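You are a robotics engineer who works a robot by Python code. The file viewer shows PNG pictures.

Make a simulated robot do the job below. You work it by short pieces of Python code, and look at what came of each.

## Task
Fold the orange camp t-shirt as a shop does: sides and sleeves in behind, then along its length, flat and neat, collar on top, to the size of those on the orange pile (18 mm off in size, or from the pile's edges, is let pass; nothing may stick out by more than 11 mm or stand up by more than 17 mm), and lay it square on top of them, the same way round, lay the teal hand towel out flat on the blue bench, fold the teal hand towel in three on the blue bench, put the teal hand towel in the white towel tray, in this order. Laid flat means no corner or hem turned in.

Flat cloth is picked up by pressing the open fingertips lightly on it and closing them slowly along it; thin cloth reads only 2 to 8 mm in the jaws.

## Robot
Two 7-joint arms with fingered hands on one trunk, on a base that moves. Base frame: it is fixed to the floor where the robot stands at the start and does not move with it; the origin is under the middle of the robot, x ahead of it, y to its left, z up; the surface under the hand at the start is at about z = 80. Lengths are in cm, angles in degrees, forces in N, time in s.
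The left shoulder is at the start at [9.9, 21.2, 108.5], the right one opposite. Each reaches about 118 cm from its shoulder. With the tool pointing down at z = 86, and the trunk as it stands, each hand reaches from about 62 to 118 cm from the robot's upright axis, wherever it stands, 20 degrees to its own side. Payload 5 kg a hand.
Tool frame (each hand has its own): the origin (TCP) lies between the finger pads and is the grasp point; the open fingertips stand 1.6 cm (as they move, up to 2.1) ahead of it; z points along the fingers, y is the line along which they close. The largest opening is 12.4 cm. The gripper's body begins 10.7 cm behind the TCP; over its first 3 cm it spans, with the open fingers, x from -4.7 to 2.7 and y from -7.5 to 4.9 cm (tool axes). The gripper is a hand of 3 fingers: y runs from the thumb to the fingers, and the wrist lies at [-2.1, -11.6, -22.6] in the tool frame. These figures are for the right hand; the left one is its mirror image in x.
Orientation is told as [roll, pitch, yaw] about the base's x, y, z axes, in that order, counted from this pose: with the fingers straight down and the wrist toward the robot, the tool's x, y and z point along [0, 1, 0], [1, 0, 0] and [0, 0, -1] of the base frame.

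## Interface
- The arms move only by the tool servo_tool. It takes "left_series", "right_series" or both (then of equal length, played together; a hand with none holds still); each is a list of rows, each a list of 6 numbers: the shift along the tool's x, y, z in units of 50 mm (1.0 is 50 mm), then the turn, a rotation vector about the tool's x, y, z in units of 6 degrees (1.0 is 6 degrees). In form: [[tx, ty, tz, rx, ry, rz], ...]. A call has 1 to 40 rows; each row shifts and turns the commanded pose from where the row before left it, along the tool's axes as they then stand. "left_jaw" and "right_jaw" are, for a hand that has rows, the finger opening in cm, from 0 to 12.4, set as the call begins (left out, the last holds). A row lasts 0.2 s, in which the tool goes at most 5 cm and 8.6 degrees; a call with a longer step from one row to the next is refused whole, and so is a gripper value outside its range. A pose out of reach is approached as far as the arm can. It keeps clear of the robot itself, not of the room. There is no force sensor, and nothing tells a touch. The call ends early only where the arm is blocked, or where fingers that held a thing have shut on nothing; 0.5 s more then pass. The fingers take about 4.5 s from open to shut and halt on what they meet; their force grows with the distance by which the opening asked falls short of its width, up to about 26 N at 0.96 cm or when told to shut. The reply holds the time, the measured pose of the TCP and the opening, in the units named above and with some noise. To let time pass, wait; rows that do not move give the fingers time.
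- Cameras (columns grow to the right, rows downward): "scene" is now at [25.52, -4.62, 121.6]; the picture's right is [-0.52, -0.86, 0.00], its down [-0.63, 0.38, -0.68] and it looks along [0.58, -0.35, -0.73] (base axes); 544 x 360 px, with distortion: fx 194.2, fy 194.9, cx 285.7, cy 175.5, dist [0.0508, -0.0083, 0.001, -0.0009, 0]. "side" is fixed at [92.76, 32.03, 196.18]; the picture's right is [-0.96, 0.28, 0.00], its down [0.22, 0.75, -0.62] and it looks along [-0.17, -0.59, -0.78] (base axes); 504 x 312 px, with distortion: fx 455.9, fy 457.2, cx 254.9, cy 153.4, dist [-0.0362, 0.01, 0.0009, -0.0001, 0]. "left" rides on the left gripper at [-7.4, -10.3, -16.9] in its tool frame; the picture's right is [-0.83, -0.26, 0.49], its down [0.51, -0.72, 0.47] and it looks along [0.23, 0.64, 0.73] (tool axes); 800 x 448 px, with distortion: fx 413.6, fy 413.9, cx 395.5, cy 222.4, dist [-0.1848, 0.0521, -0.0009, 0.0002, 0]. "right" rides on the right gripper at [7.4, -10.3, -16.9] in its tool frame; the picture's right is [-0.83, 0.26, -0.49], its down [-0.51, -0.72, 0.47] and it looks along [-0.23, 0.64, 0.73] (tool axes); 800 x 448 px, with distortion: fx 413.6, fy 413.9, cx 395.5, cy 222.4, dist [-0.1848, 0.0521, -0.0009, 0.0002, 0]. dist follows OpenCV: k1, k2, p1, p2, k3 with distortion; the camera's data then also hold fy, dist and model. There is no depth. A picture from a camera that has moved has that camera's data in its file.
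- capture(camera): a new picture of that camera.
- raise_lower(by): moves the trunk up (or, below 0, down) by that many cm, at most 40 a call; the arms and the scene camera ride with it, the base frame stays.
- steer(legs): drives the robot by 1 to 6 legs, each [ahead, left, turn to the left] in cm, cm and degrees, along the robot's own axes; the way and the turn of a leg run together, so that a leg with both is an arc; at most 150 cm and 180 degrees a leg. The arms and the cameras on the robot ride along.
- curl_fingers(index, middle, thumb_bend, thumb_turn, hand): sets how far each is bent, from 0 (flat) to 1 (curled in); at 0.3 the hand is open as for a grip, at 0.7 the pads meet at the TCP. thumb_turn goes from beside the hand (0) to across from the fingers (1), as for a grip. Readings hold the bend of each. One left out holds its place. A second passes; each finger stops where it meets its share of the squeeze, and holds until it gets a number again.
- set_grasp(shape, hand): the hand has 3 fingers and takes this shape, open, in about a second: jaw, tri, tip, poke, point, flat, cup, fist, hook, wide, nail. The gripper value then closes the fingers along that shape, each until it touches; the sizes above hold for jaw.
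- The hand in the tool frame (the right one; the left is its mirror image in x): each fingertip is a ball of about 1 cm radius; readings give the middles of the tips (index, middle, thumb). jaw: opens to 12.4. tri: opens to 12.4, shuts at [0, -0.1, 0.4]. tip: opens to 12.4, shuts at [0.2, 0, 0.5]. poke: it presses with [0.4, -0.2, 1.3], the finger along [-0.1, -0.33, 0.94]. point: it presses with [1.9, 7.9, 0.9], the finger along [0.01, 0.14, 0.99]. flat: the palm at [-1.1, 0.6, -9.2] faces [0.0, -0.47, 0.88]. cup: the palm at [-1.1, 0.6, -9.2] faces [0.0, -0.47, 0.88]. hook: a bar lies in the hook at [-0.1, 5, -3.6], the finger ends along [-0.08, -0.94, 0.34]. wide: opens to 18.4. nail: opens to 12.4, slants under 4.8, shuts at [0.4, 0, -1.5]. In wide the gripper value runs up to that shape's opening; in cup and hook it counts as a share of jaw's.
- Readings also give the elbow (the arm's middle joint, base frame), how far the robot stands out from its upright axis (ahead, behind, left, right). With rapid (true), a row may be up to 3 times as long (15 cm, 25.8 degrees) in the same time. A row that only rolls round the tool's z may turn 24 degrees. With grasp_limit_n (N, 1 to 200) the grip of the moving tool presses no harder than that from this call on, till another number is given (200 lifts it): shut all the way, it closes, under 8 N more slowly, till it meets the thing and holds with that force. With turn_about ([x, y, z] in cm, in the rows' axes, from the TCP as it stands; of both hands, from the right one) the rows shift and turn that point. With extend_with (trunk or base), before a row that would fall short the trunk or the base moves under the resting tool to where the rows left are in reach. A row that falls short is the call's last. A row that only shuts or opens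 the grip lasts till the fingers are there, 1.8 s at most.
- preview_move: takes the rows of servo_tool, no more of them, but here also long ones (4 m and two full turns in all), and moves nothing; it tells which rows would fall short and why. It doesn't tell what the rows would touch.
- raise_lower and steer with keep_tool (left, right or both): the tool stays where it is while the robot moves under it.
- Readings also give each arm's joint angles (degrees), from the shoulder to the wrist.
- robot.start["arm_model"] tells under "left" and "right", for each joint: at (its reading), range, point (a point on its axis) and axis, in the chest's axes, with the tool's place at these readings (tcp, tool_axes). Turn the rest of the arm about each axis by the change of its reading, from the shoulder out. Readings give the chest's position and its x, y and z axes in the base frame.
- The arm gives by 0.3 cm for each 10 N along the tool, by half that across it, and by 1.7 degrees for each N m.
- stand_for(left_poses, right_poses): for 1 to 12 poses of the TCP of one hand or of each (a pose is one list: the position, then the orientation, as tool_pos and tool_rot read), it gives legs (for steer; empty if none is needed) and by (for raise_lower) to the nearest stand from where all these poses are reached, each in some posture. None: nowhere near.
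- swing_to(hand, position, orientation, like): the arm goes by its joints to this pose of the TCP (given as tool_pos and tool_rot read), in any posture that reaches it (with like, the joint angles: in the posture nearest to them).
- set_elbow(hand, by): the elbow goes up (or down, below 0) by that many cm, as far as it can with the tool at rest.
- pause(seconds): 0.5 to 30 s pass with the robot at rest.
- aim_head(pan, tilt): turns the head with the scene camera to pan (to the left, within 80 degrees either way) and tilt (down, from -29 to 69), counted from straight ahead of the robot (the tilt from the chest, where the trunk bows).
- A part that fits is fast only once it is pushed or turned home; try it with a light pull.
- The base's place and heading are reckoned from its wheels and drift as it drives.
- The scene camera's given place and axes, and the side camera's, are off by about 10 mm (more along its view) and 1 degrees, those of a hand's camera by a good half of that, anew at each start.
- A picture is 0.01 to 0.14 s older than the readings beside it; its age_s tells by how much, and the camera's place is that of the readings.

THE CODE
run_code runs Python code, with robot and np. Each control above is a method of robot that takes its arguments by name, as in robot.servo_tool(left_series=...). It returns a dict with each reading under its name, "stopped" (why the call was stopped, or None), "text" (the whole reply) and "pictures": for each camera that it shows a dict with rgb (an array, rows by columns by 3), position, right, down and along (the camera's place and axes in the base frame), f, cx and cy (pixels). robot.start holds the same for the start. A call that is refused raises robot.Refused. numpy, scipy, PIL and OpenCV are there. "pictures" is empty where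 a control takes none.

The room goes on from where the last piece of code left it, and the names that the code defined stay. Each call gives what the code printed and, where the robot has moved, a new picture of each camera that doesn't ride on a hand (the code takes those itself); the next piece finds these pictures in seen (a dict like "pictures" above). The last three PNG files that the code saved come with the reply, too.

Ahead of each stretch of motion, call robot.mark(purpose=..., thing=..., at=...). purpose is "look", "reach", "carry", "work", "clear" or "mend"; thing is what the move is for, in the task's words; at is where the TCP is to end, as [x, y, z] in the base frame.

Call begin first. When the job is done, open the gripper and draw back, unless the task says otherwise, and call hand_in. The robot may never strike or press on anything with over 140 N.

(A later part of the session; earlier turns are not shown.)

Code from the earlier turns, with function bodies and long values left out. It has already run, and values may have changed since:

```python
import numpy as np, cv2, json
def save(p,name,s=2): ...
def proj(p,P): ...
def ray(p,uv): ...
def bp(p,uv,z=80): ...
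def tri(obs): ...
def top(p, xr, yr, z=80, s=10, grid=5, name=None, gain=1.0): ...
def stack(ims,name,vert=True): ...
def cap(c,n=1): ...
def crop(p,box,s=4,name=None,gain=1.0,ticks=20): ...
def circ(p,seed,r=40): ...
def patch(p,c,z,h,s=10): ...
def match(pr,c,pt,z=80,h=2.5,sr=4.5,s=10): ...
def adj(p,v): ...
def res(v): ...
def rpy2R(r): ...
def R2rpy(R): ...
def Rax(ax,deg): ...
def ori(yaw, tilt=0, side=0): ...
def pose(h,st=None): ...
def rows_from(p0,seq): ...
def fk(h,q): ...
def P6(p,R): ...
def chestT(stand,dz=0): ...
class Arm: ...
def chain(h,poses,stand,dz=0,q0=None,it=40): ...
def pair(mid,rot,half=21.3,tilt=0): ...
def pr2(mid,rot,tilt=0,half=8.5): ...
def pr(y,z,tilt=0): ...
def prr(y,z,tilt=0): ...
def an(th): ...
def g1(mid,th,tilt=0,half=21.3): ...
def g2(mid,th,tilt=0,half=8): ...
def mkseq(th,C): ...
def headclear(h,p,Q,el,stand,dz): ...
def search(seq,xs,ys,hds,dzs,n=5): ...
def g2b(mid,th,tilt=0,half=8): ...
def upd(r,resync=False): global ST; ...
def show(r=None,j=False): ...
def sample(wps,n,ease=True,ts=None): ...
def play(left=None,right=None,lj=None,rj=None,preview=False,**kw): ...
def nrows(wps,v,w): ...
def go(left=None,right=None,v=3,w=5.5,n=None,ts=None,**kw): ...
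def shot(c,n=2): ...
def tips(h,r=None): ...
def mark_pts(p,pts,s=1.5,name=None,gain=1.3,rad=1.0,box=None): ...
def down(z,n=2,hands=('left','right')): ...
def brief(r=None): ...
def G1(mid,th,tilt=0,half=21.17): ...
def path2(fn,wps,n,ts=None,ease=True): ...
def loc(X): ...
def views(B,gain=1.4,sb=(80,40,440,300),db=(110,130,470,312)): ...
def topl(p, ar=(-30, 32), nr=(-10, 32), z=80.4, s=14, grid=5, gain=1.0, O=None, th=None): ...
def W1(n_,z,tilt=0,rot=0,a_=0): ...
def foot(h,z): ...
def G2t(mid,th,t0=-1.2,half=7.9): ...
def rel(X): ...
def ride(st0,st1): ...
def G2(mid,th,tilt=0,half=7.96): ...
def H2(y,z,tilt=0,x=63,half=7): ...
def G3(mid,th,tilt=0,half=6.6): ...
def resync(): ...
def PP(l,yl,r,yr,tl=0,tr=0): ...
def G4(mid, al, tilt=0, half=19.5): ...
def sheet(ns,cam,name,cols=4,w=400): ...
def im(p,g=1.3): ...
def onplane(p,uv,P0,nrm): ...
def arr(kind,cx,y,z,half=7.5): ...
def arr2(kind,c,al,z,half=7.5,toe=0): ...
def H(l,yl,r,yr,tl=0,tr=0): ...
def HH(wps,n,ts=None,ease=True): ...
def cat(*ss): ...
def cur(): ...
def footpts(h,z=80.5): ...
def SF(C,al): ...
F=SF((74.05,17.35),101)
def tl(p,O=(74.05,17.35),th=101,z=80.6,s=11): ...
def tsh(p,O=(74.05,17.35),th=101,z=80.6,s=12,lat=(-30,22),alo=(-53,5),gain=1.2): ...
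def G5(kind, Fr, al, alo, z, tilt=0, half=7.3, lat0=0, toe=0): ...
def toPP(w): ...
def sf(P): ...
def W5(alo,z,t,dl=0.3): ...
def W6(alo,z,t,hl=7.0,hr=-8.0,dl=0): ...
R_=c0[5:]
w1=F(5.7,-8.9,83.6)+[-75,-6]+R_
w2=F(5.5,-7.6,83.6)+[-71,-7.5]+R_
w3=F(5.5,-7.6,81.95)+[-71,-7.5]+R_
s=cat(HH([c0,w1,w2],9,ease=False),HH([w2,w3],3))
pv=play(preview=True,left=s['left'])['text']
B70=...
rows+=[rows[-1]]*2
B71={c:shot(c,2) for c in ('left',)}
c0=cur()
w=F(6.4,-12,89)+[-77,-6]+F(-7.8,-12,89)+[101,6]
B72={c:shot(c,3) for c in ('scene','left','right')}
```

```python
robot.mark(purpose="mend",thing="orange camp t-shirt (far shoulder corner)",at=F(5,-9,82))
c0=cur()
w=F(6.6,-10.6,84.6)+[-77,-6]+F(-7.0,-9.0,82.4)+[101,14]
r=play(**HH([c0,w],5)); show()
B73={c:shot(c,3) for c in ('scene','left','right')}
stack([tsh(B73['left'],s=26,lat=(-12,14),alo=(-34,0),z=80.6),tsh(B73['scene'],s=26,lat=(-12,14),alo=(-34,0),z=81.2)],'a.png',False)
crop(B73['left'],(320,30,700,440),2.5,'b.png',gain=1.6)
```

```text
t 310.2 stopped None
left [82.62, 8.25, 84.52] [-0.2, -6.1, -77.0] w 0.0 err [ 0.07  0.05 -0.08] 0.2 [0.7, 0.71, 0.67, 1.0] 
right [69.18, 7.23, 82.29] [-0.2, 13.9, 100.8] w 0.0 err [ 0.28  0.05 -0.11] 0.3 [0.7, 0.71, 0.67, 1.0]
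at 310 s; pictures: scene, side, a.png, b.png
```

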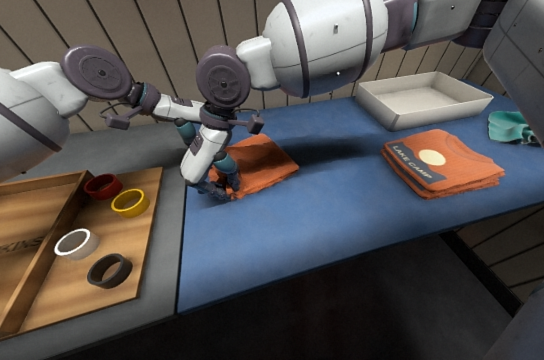

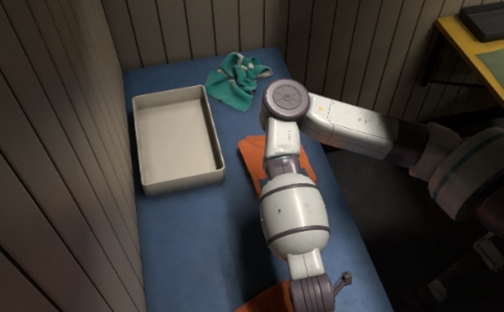

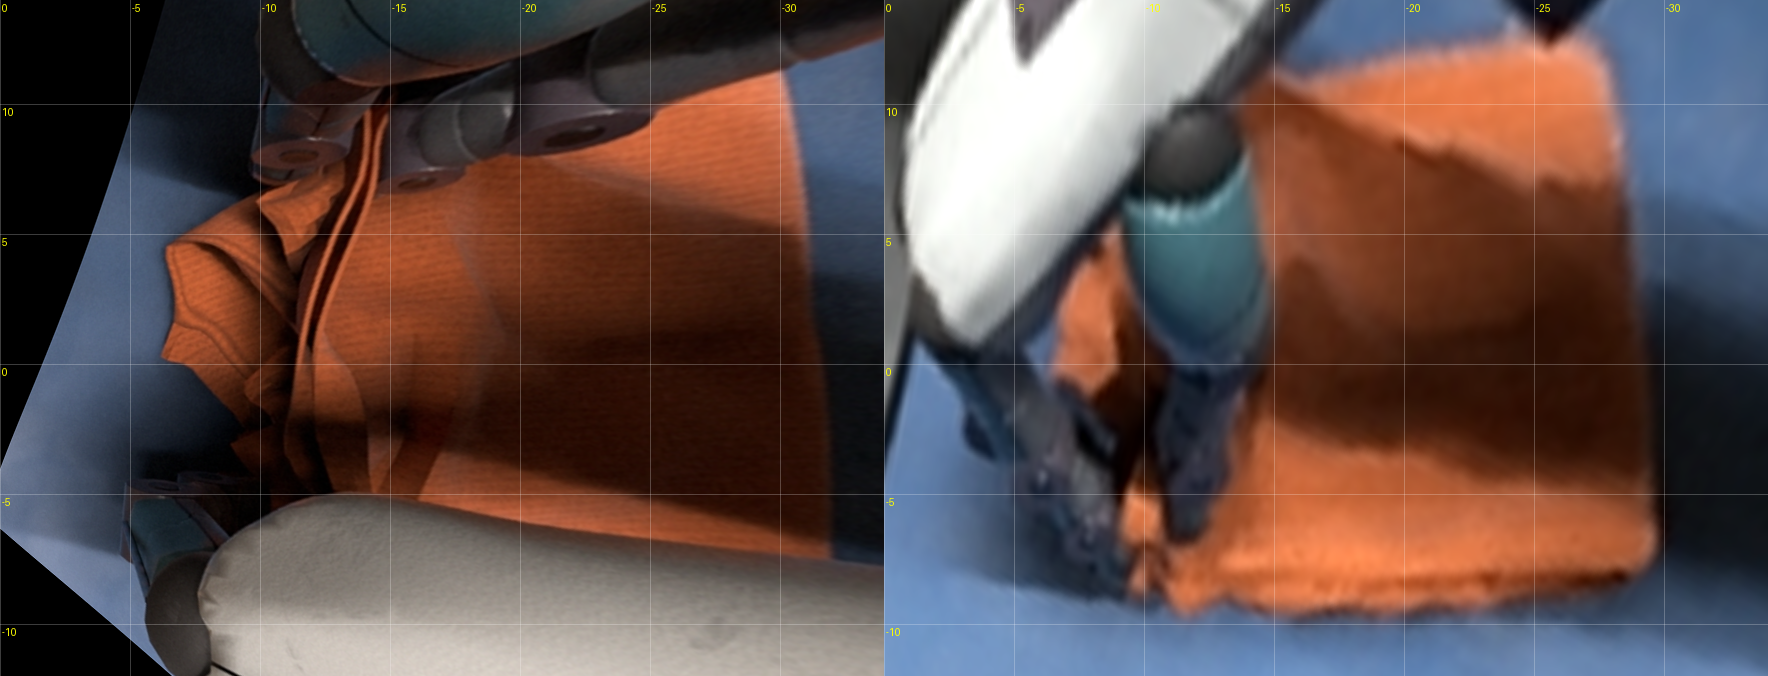

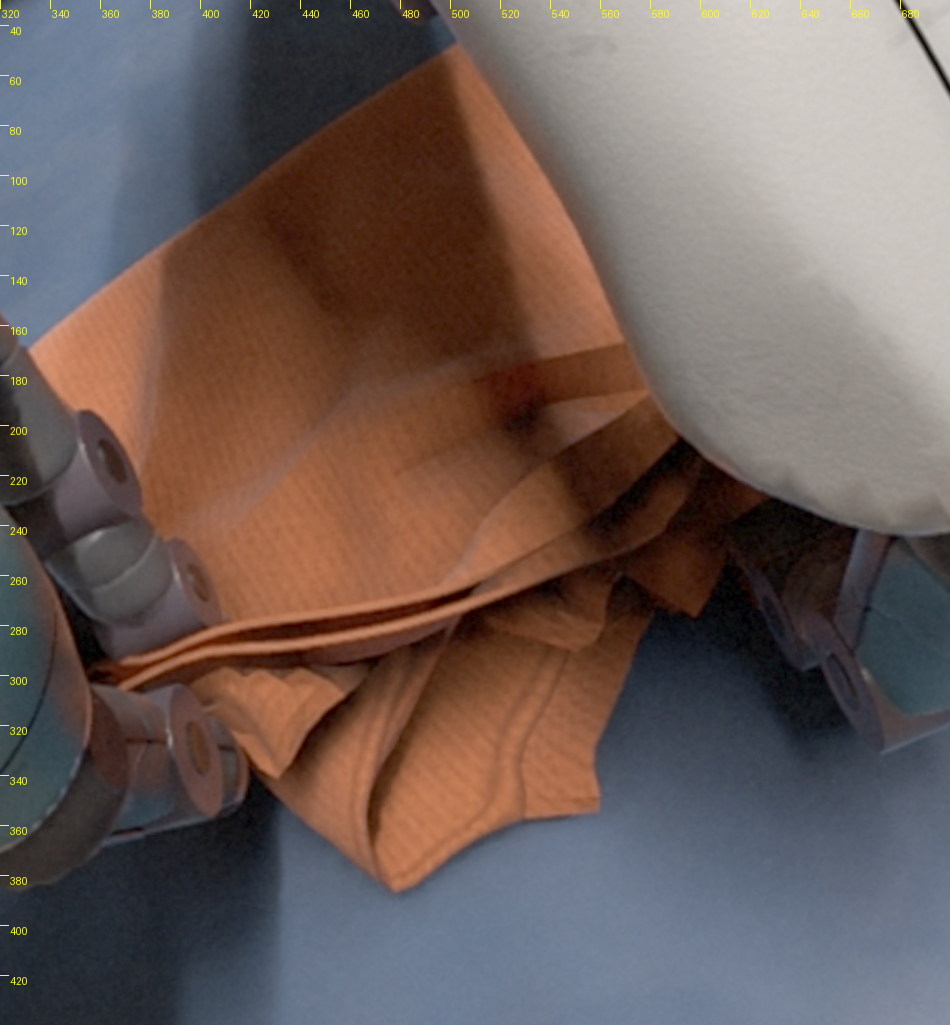

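```python
c0=cur(); R_=c0[5:]
w1=F(3.7,-9.2,84.0)+[-79,-14]+R_
w2=F(3.7,-9.2,82.1)+[-79,-14]+R_
w3=F(6.0,-8.3,82.1)+[-85,-14]+R_
w4=F(8.0,-8.2,82.1)+[-90,-14]+R_
s=cat(HH([c0,w1,w2],5),HH([w2,w3,w4],6))
pv=play(preview=True,left=s['left'])['text']; print(pv[:200])
if pv.startswith('every row'):
    r=play(left=s['left']); show()
    B74={c:shot(c,3) for c in ('scene','left','right')}
    stack([tsh(B74['left'],s=26,lat=(-12,14),alo=(-34,0),z=80.6),tsh(B74['scene'],s=26,lat=(-12,14),alo=(-34,0),z=81.2)],'a.png',False)
    crop(B74['left'],(320,30,700,440),2.5,'b.png',gain=1.6)
```

```text
every row is in reach
left fingertips at the last pose, as now bent (base frame): [[82.6, 10.4, 81.6], [85.0, 10.3, 81.7], [83.6, 12.4, 81.2]]
every row is in reach
left fingertips at the last pose, as now bent (base frame): [[82.6, 10.4, 81.6], [85.0, 10.3, 81.7], [83.6, 12.4, 81.2]]
t 313.0 stopped None
left [83.4, 10.82, 82.41] [-0.1, -14.1, -90.0] w 0.0 err [-0.07 -0.01  0.31] 0.1 [0.69, 0.71, 0.68, 1.0] 
right [69.14, 7.23, 82.33] [-0.2, 13.9, 100.9] w 0.0 err [ 0.24  0.05 -0.07] 0.2 [0.7, 0.71, 0.67, 1.0]
at 313 s; pictures: scene, side, a.png, b.png
```

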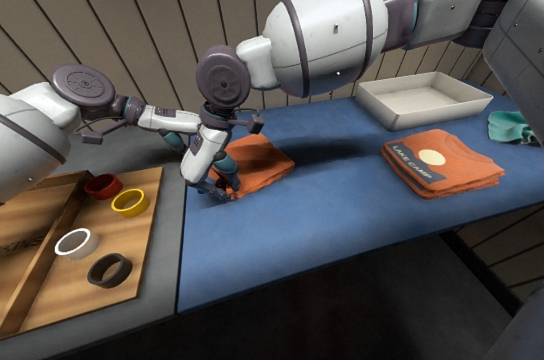

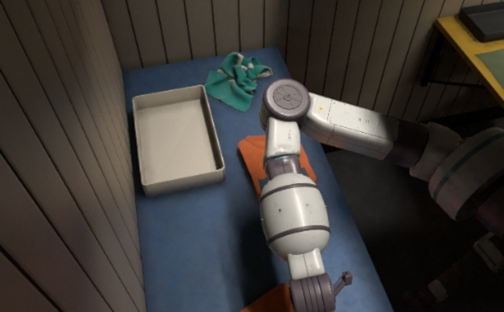

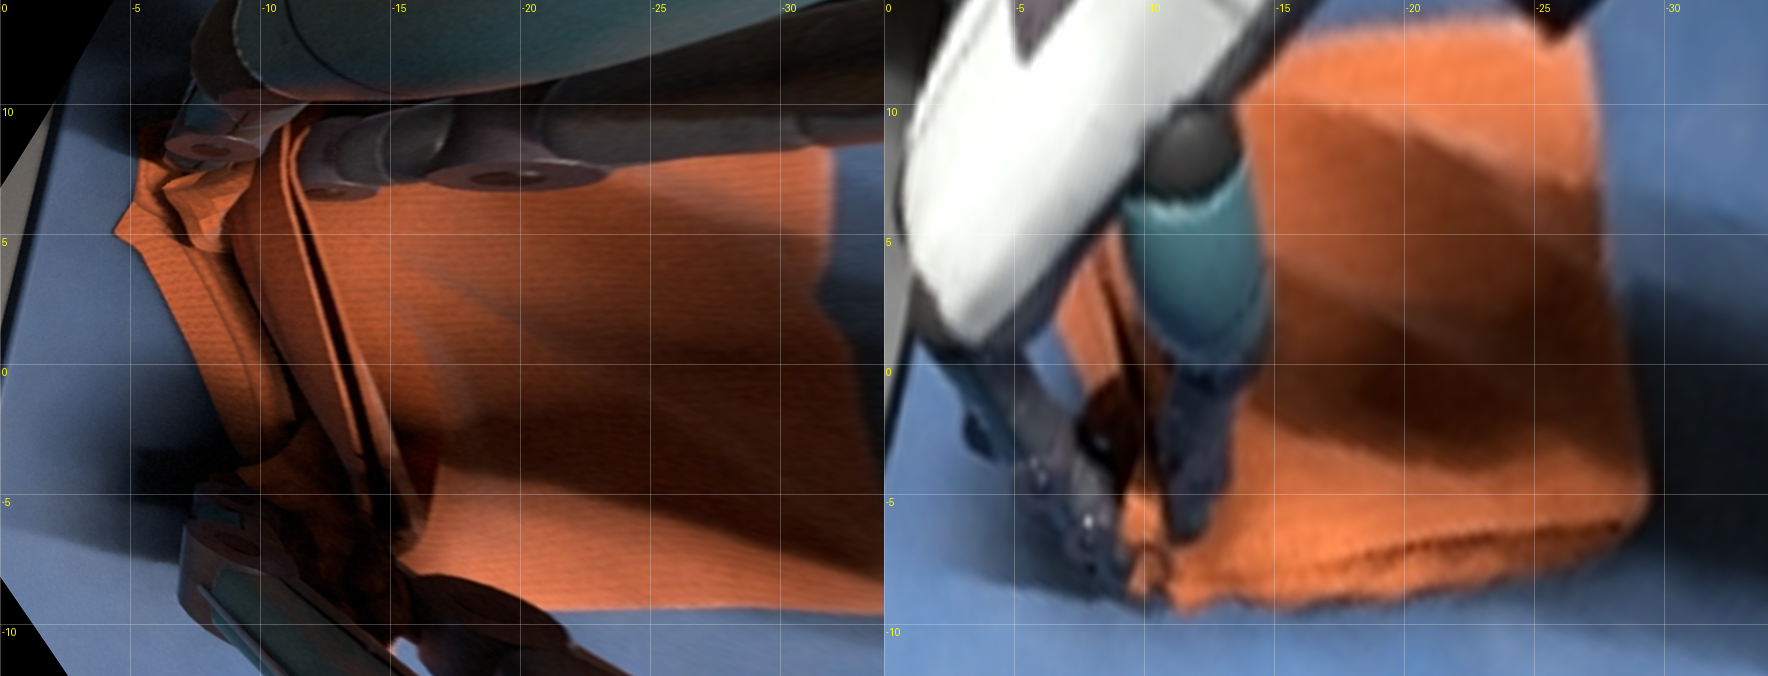

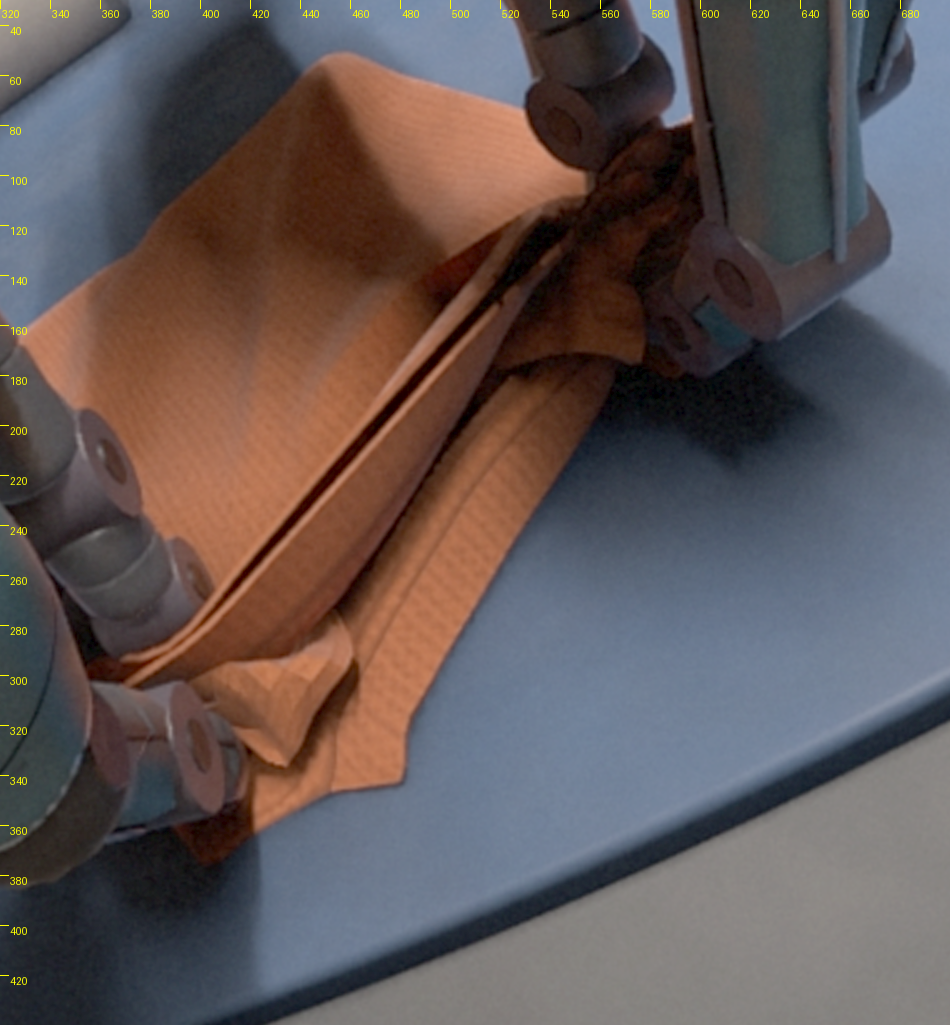

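```python
c0=cur(); R_=c0[5:]
w0=F(7.9,-8.3,82.8)+[-88,-14]+R_
w1=F(7.2,-8.7,83.4)+[-77,-14]+R_
w2=F(7.2,-8.8,81.8)+[-77,-3]+R_
r=play(left=HH([c0,w0],1)['left'])
s=cat(HH([w0,w1],8,ease=False),HH([w1,w2],3))
r=play(left=s['left'],lj=4.3); show()
print([sf(p) for p in tips('left')])
B75={c:shot(c,3) for c in ('scene','left','right')}
stack([tsh(B75['left'],s=30,lat=(-10,14),alo=(-24,2),z=80.6),crop(B75['left'],(300,120,660,448),2.2,gain=1.7)],'a.png',False)
```

```text
t 316.4 stopped None
left [82.9, 10.01, 82.17] [-0.1, -3.5, -76.9] w 4.3 err [ 0.1  -0.08  0.37] 0.5 [0.56, 0.56, 0.56, 1.0] 
right [69.15, 7.21, 82.29] [-0.2, 13.8, 100.9] w 0.0 err [ 0.25  0.03 -0.11] 0.3 [0.7, 0.71, 0.67, 1.0] 
['lat 6.5 along -12.0 z 81.8', 'lat 8.9 along -12.0 z 81.9', 'lat 7.2 along -5.8 z 81.5']
at 316 s; pictures: scene, side, a.png
```

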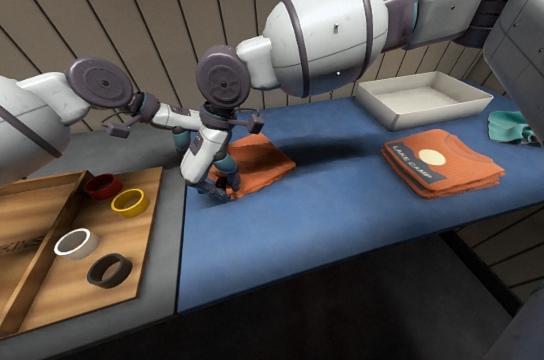

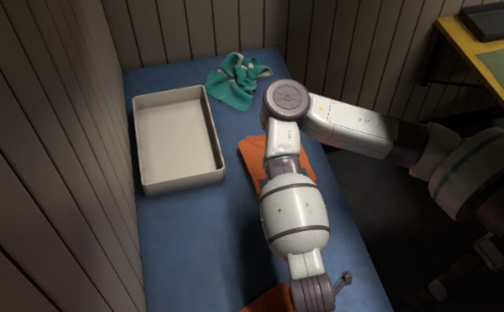

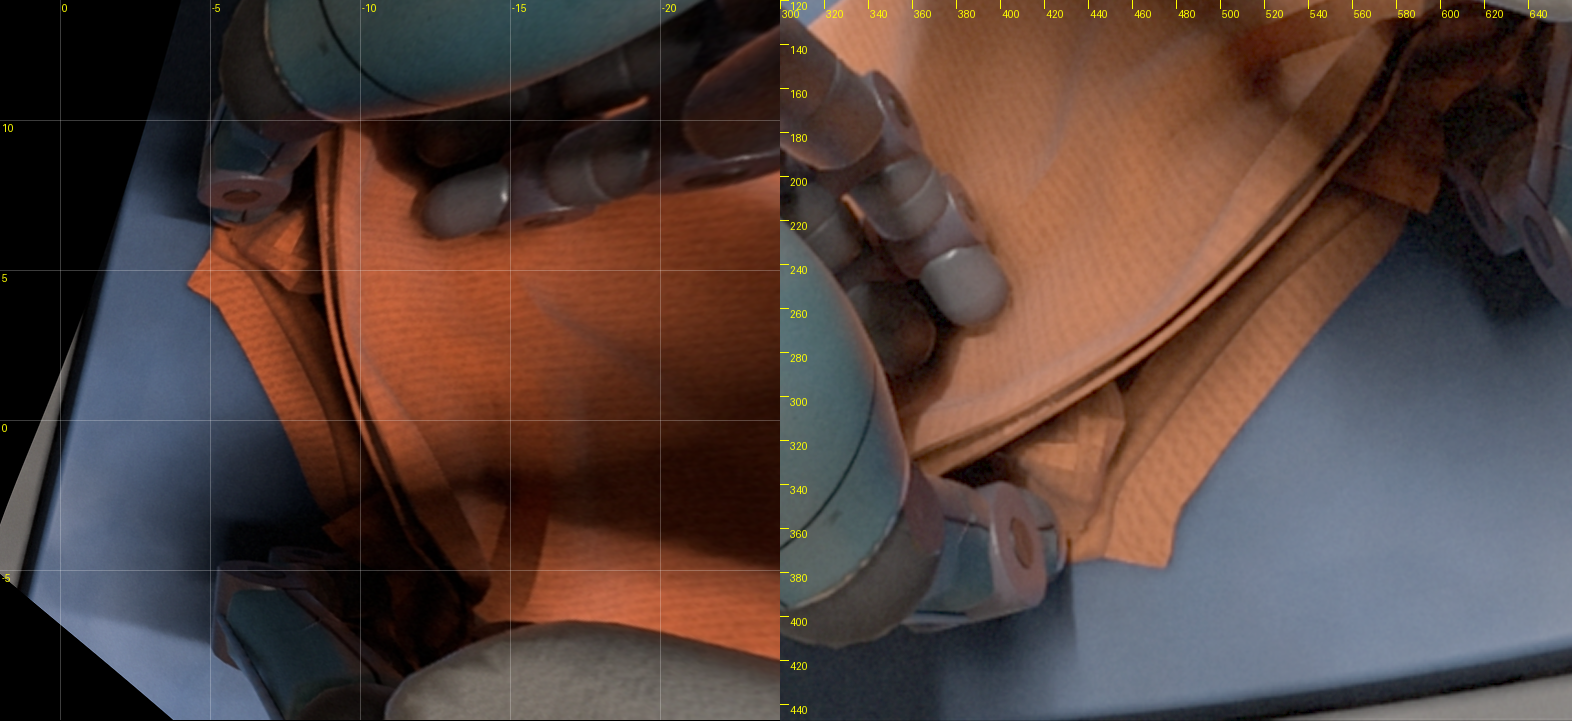

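```python
rows=[]
for i in range(1,9):
    yh=3.15-2.1*i/8; t=min(7.5,np.degrees(np.arcsin(0.33/(2*yh)))); d=1.7*i/8
    rows.append(F(7.2+0.04*d,-8.8-d,81.8)+[-77,-t])
rows+=[rows[-1]]*2
r=play(left=[(np.array(q[:3]),ori(q[3],q[4])) for q in rows],lj=0); show()
B76={c:shot(c,2) for c in ('left',)}
robot.mark(purpose="carry",thing="orange camp t-shirt (folded) to the orange pile",at=[62.7,-58,87])
c0=cur()
w=F(7.2,-11.5,86)+[-78,-6]+F(-7.3,-11.3,86)+[102,8]
r=play(**HH([c0,w],3)); show()
B77={c:shot(c,3) for c in ('scene','left','right')}
stack([im(B76['left'],1.4),im(B77['left'],1.4)],'b.png',True)
crop(B77['scene'],(180,105,320,225),7,'a.png',gain=1.5)
```

```text
t 318.9 stopped None
left [83.32, 8.5, 82.23] [0.2, -7.8, -76.8] w 0.0 err [0.13 0.07 0.43] 0.4 [0.7, 0.7, 0.7, 1.0] 
right [69.14, 7.23, 82.31] [-0.2, 13.8, 100.9] w 0.0 err [ 0.24  0.05 -0.09] 0.3 [0.7, 0.71, 0.67, 1.0] 
t 321.3 stopped None
left [83.4, 7.51, 85.93] [0.0, -6.2, -78.1] w 0.0 err [ 0.09  0.07 -0.07] 0.2 [0.69, 0.71, 0.7, 1.0] 
right [69.37, 4.97, 85.82] [-0.2, 7.9, 102.2] w 0.0 err [ 0.33  0.11 -0.18] 0.3 [0.7, 0.71, 0.67, 1.0]
at 322 s; pictures: scene, side, b.png, a.png
```

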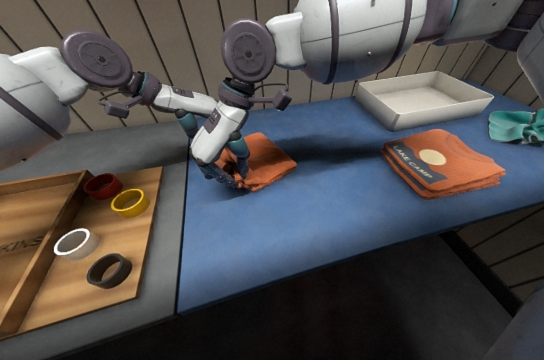

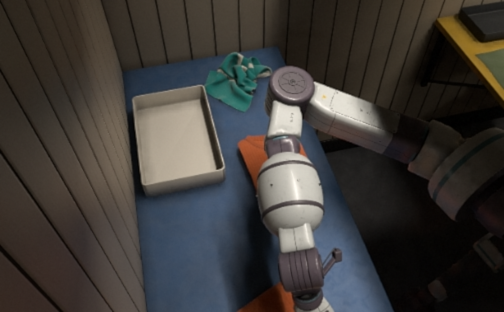

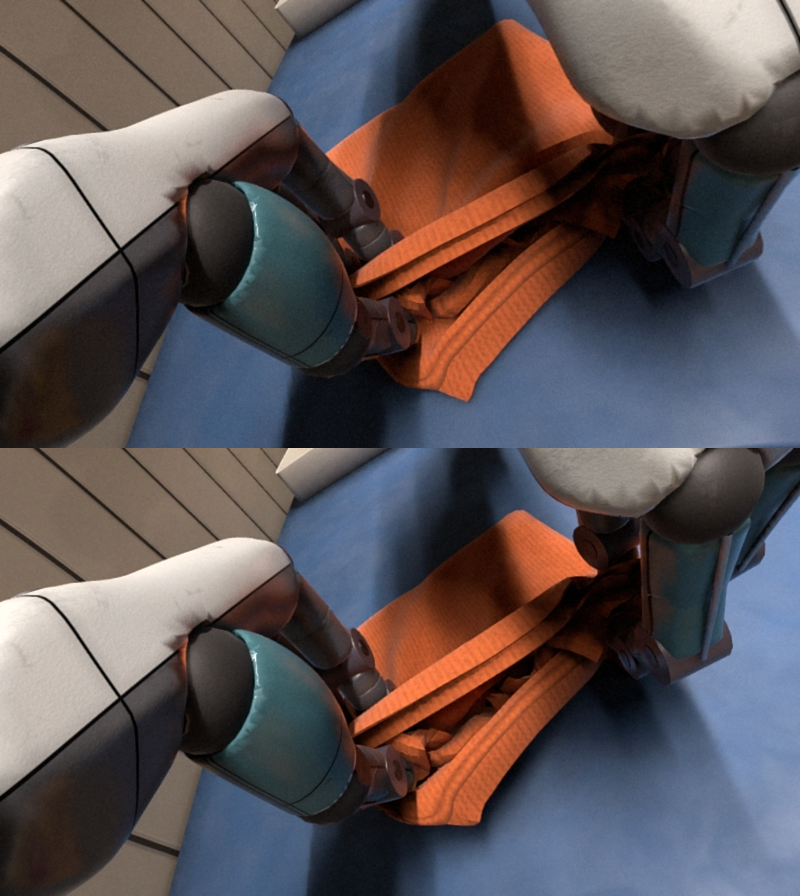

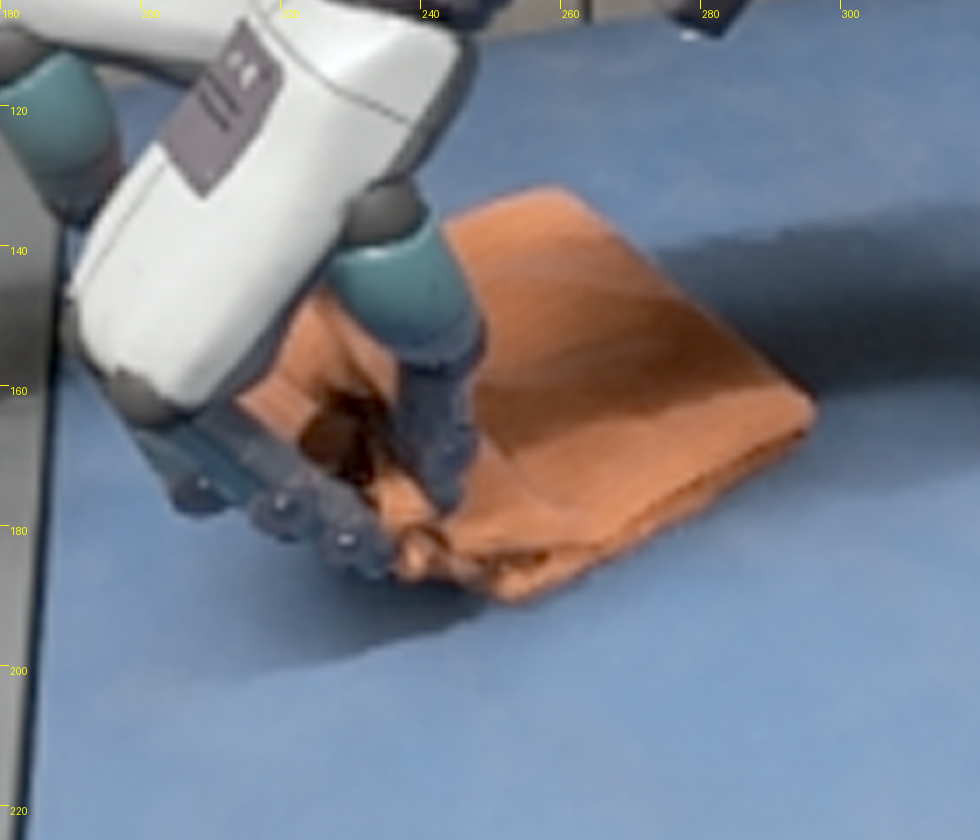

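```python
for z in (80.4,82,83,84,85): print(z,sf(np.ravel(bp(B77['left'],(482,377),z))), proj(B77['scene'],np.ravel(bp(B77['left'],(482,377),z))).round(1))
print('at closing',sf(np.ravel(bp(B76['left'],(470,402),80.5))))
stack([crop(B76['left'],(330,200,560,420),4,gain=1.7),crop(B77['left'],(330,200,560,420),4,gain=1.7)],'b.png',False)
```

```text
80.4 lat 5.3 along -8.3 z 80.4 [211.2 167. ]
82 lat 4.9 along -7.6 z 82.0 [207.6 164.7]
83 lat 4.6 along -7.2 z 83.0 [205.1 163.1]
84 lat 4.3 along -6.8 z 84.0 [202.6 161.5]
85 lat 4.1 along -6.4 z 85.0 [200.  159.9]
at closing lat 5.0 along -4.9 z 80.5
at 322 s; pictures: b.png
```

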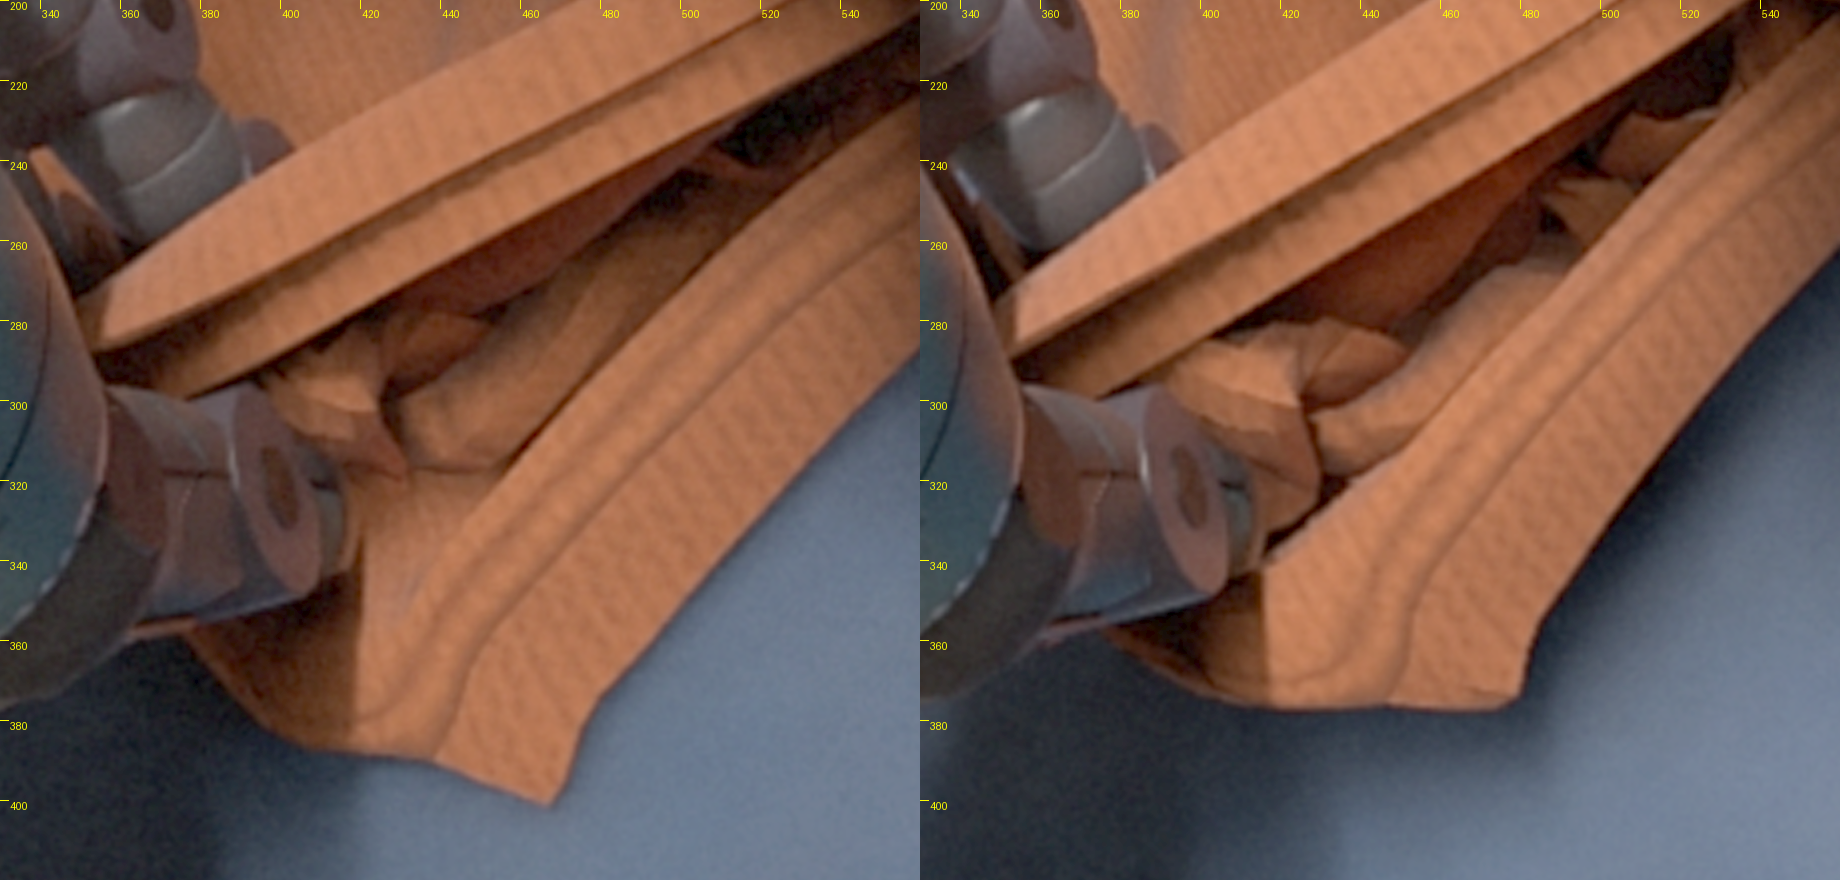

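```python
import inspect, time
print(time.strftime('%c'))
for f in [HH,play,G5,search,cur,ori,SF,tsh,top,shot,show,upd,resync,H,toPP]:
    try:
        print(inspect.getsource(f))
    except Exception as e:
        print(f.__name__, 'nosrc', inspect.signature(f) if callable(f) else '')
print(cur())
ps={c:shot(c,'B78'+c) for c in ['scene','side','left','right']}
```

```text
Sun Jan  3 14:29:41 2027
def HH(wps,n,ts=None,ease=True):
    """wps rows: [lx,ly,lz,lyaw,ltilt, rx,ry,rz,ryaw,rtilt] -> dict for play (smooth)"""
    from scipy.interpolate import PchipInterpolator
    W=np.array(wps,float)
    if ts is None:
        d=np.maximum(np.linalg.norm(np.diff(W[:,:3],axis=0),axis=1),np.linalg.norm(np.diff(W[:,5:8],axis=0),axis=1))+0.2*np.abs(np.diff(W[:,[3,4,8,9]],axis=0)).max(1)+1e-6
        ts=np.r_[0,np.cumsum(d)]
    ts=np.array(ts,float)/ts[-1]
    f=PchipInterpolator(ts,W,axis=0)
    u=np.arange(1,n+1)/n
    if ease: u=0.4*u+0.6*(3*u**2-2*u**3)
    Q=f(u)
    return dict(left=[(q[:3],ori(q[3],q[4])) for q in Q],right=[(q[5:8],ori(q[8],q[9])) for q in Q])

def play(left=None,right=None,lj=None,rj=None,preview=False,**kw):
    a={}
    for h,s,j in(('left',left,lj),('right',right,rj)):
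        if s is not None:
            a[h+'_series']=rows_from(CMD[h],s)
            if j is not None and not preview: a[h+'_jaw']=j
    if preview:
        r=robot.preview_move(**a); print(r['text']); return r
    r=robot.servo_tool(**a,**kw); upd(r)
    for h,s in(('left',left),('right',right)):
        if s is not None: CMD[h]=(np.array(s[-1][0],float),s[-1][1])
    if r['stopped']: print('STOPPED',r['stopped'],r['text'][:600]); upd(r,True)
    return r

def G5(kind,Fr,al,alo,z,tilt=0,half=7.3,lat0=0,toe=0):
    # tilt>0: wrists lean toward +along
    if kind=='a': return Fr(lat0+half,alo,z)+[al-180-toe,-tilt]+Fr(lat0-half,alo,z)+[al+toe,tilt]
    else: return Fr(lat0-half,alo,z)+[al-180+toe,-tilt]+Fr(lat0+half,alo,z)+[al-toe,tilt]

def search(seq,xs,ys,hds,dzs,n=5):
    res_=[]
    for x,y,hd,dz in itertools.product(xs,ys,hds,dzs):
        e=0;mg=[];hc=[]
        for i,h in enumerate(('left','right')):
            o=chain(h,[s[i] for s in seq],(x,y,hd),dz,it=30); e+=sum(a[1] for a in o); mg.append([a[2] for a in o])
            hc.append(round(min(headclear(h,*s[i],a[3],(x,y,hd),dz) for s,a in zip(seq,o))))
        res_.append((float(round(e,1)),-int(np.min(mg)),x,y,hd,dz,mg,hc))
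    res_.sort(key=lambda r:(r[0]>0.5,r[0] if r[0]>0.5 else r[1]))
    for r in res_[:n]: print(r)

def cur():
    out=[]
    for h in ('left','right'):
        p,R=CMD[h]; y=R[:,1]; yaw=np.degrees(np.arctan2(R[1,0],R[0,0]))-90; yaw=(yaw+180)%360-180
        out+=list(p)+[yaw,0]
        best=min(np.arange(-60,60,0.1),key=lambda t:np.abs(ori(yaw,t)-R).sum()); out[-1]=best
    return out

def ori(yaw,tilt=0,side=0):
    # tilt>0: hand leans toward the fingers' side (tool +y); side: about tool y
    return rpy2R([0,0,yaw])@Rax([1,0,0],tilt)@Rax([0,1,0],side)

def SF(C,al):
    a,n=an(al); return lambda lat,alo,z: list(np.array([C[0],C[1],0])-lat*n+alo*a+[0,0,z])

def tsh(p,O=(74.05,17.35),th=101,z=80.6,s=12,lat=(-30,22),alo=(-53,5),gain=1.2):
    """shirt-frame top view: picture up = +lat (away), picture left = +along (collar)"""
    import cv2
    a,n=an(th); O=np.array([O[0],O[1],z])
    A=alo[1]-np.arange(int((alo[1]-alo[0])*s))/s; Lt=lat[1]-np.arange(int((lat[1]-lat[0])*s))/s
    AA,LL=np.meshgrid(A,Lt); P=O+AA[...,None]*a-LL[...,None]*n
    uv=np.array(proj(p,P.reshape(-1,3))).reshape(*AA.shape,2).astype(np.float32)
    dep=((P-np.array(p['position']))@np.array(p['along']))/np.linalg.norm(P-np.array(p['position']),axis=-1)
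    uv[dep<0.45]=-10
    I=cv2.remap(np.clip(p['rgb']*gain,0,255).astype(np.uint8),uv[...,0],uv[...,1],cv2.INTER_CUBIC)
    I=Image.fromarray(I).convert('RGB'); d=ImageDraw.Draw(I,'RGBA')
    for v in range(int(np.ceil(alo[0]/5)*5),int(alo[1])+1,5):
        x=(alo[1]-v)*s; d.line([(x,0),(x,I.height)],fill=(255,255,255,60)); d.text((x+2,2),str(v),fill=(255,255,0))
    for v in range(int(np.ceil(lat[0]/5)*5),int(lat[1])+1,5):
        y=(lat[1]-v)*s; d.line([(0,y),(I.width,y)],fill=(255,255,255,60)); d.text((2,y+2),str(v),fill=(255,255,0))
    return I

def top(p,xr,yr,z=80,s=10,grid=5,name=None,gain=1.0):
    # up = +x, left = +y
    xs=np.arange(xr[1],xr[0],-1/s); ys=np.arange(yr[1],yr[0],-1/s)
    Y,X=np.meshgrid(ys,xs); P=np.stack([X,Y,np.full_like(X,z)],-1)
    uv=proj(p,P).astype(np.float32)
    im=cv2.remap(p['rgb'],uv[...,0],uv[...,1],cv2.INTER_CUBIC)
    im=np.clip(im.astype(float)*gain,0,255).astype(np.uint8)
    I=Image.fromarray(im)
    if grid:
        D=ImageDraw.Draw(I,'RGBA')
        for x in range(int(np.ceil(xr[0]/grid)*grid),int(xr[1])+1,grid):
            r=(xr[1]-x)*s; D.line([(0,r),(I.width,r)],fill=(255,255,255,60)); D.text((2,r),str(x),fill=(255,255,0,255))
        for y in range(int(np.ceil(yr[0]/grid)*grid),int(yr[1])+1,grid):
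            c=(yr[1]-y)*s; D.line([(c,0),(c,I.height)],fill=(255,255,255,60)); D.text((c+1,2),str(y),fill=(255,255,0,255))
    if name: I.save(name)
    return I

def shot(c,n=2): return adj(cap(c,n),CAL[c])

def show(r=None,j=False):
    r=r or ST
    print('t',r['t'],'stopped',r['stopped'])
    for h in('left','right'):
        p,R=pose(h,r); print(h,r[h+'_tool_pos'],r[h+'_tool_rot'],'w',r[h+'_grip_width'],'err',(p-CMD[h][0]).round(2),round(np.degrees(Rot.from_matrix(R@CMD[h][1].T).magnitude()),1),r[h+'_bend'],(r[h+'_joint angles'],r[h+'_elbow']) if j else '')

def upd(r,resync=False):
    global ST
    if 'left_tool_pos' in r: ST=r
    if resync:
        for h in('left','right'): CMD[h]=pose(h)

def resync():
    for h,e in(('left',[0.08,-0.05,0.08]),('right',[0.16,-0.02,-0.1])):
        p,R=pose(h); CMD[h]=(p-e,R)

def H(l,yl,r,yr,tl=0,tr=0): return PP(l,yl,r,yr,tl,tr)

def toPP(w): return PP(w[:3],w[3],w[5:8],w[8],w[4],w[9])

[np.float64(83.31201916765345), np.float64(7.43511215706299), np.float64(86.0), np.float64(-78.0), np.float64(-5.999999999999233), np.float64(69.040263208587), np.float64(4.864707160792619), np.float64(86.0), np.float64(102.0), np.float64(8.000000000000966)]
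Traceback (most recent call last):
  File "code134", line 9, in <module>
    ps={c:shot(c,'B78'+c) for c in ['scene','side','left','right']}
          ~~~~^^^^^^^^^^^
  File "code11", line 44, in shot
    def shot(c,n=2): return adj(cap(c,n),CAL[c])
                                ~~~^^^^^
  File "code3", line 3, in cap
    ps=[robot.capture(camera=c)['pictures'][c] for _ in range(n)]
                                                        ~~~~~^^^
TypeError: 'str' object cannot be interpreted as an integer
at 322 s; pictures: none, as the robot has not moved
```

```python
B78={c:shot(c,2) for c in ['scene','side','left','right']}
stack([im(B78['left'],1.2),im(B78['right'],1.2)],'a.png',True)
crop(B78['side'],(150,0,400,160),4,'b.png',1.2)
crop(B78['scene'],(60,20,330,200),4,'c.png',1.2)
```

```text
at 322 s; pictures: a.png, b.png, c.png
```

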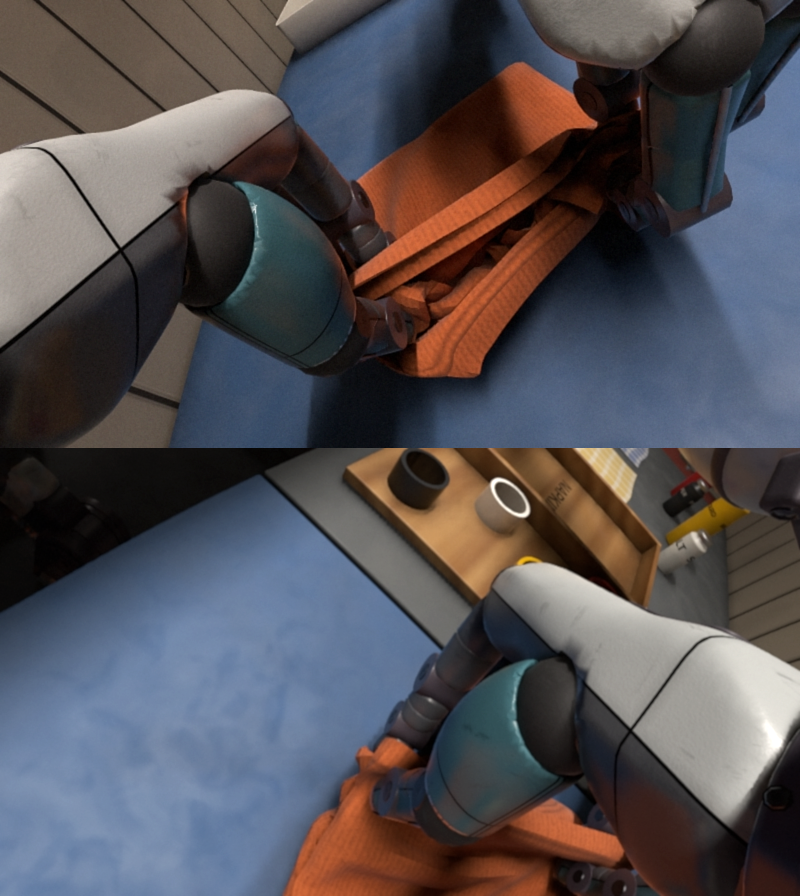

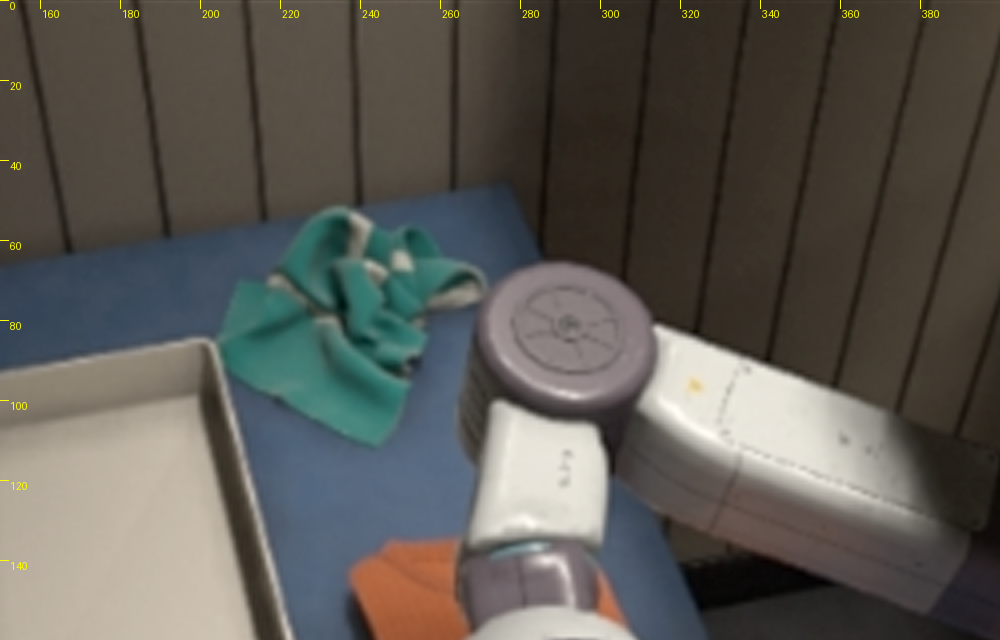

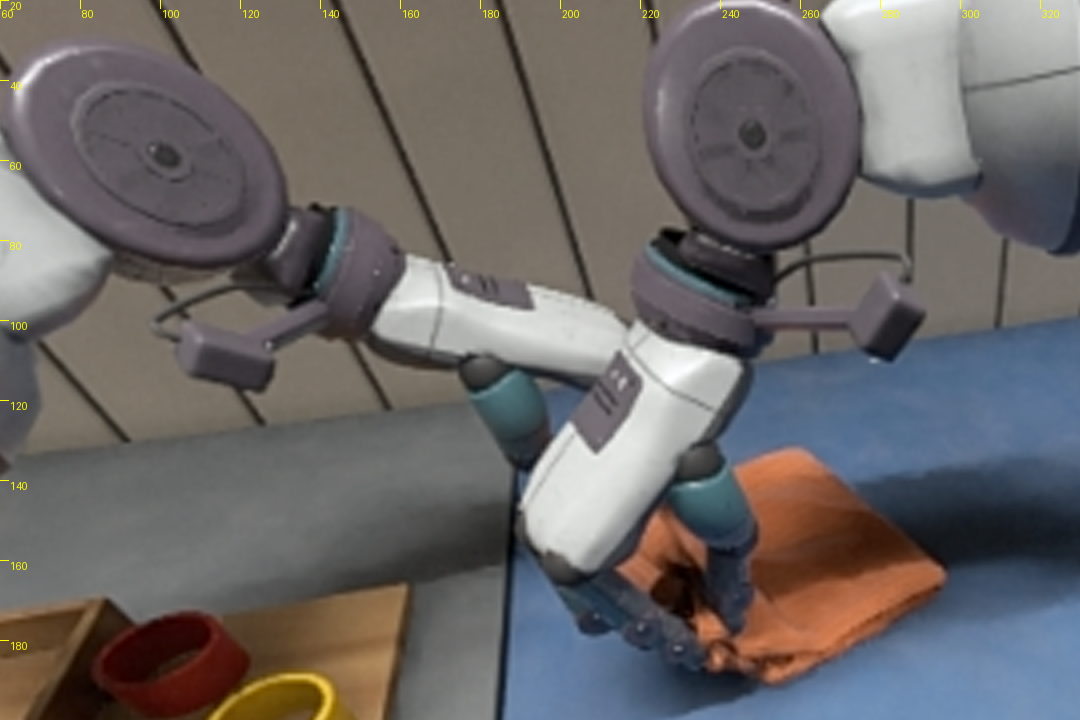

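```python
w0=cur()
w1=F(7.2,-13.5,94)+[-78,-6]+F(-7.3,-13.3,94)+[102,8]
s=HH([w0,w1],6)
robot.mark(purpose='carry',thing='orange camp t-shirt',at=[float(v) for v in w1[5:8]])
r=play(**s); show()
B79={c:shot(c,2) for c in ['scene','side','left','right']}
stack([im(B79['left'],1.3),im(B79['right'],1.3)],'a.png',True)
crop(B79['side'],(180,150,380,312),5,'b.png',1.2)
crop(B79['scene'],(150,60,330,200),6,'c.png',1.2)
```

```text
t 323.1 stopped None
left [83.77, 5.45, 94.01] [0.0, -6.2, -78.1] w 0.0 err [ 0.08 -0.02  0.01] 0.2 [0.69, 0.71, 0.7, 1.0] 
right [69.71, 2.86, 93.88] [-0.2, 8.0, 102.1] w 0.0 err [ 0.29 -0.04 -0.12] 0.2 [0.7, 0.71, 0.67, 1.0]
at 323 s; pictures: scene, side, a.png, b.png, c.png
```

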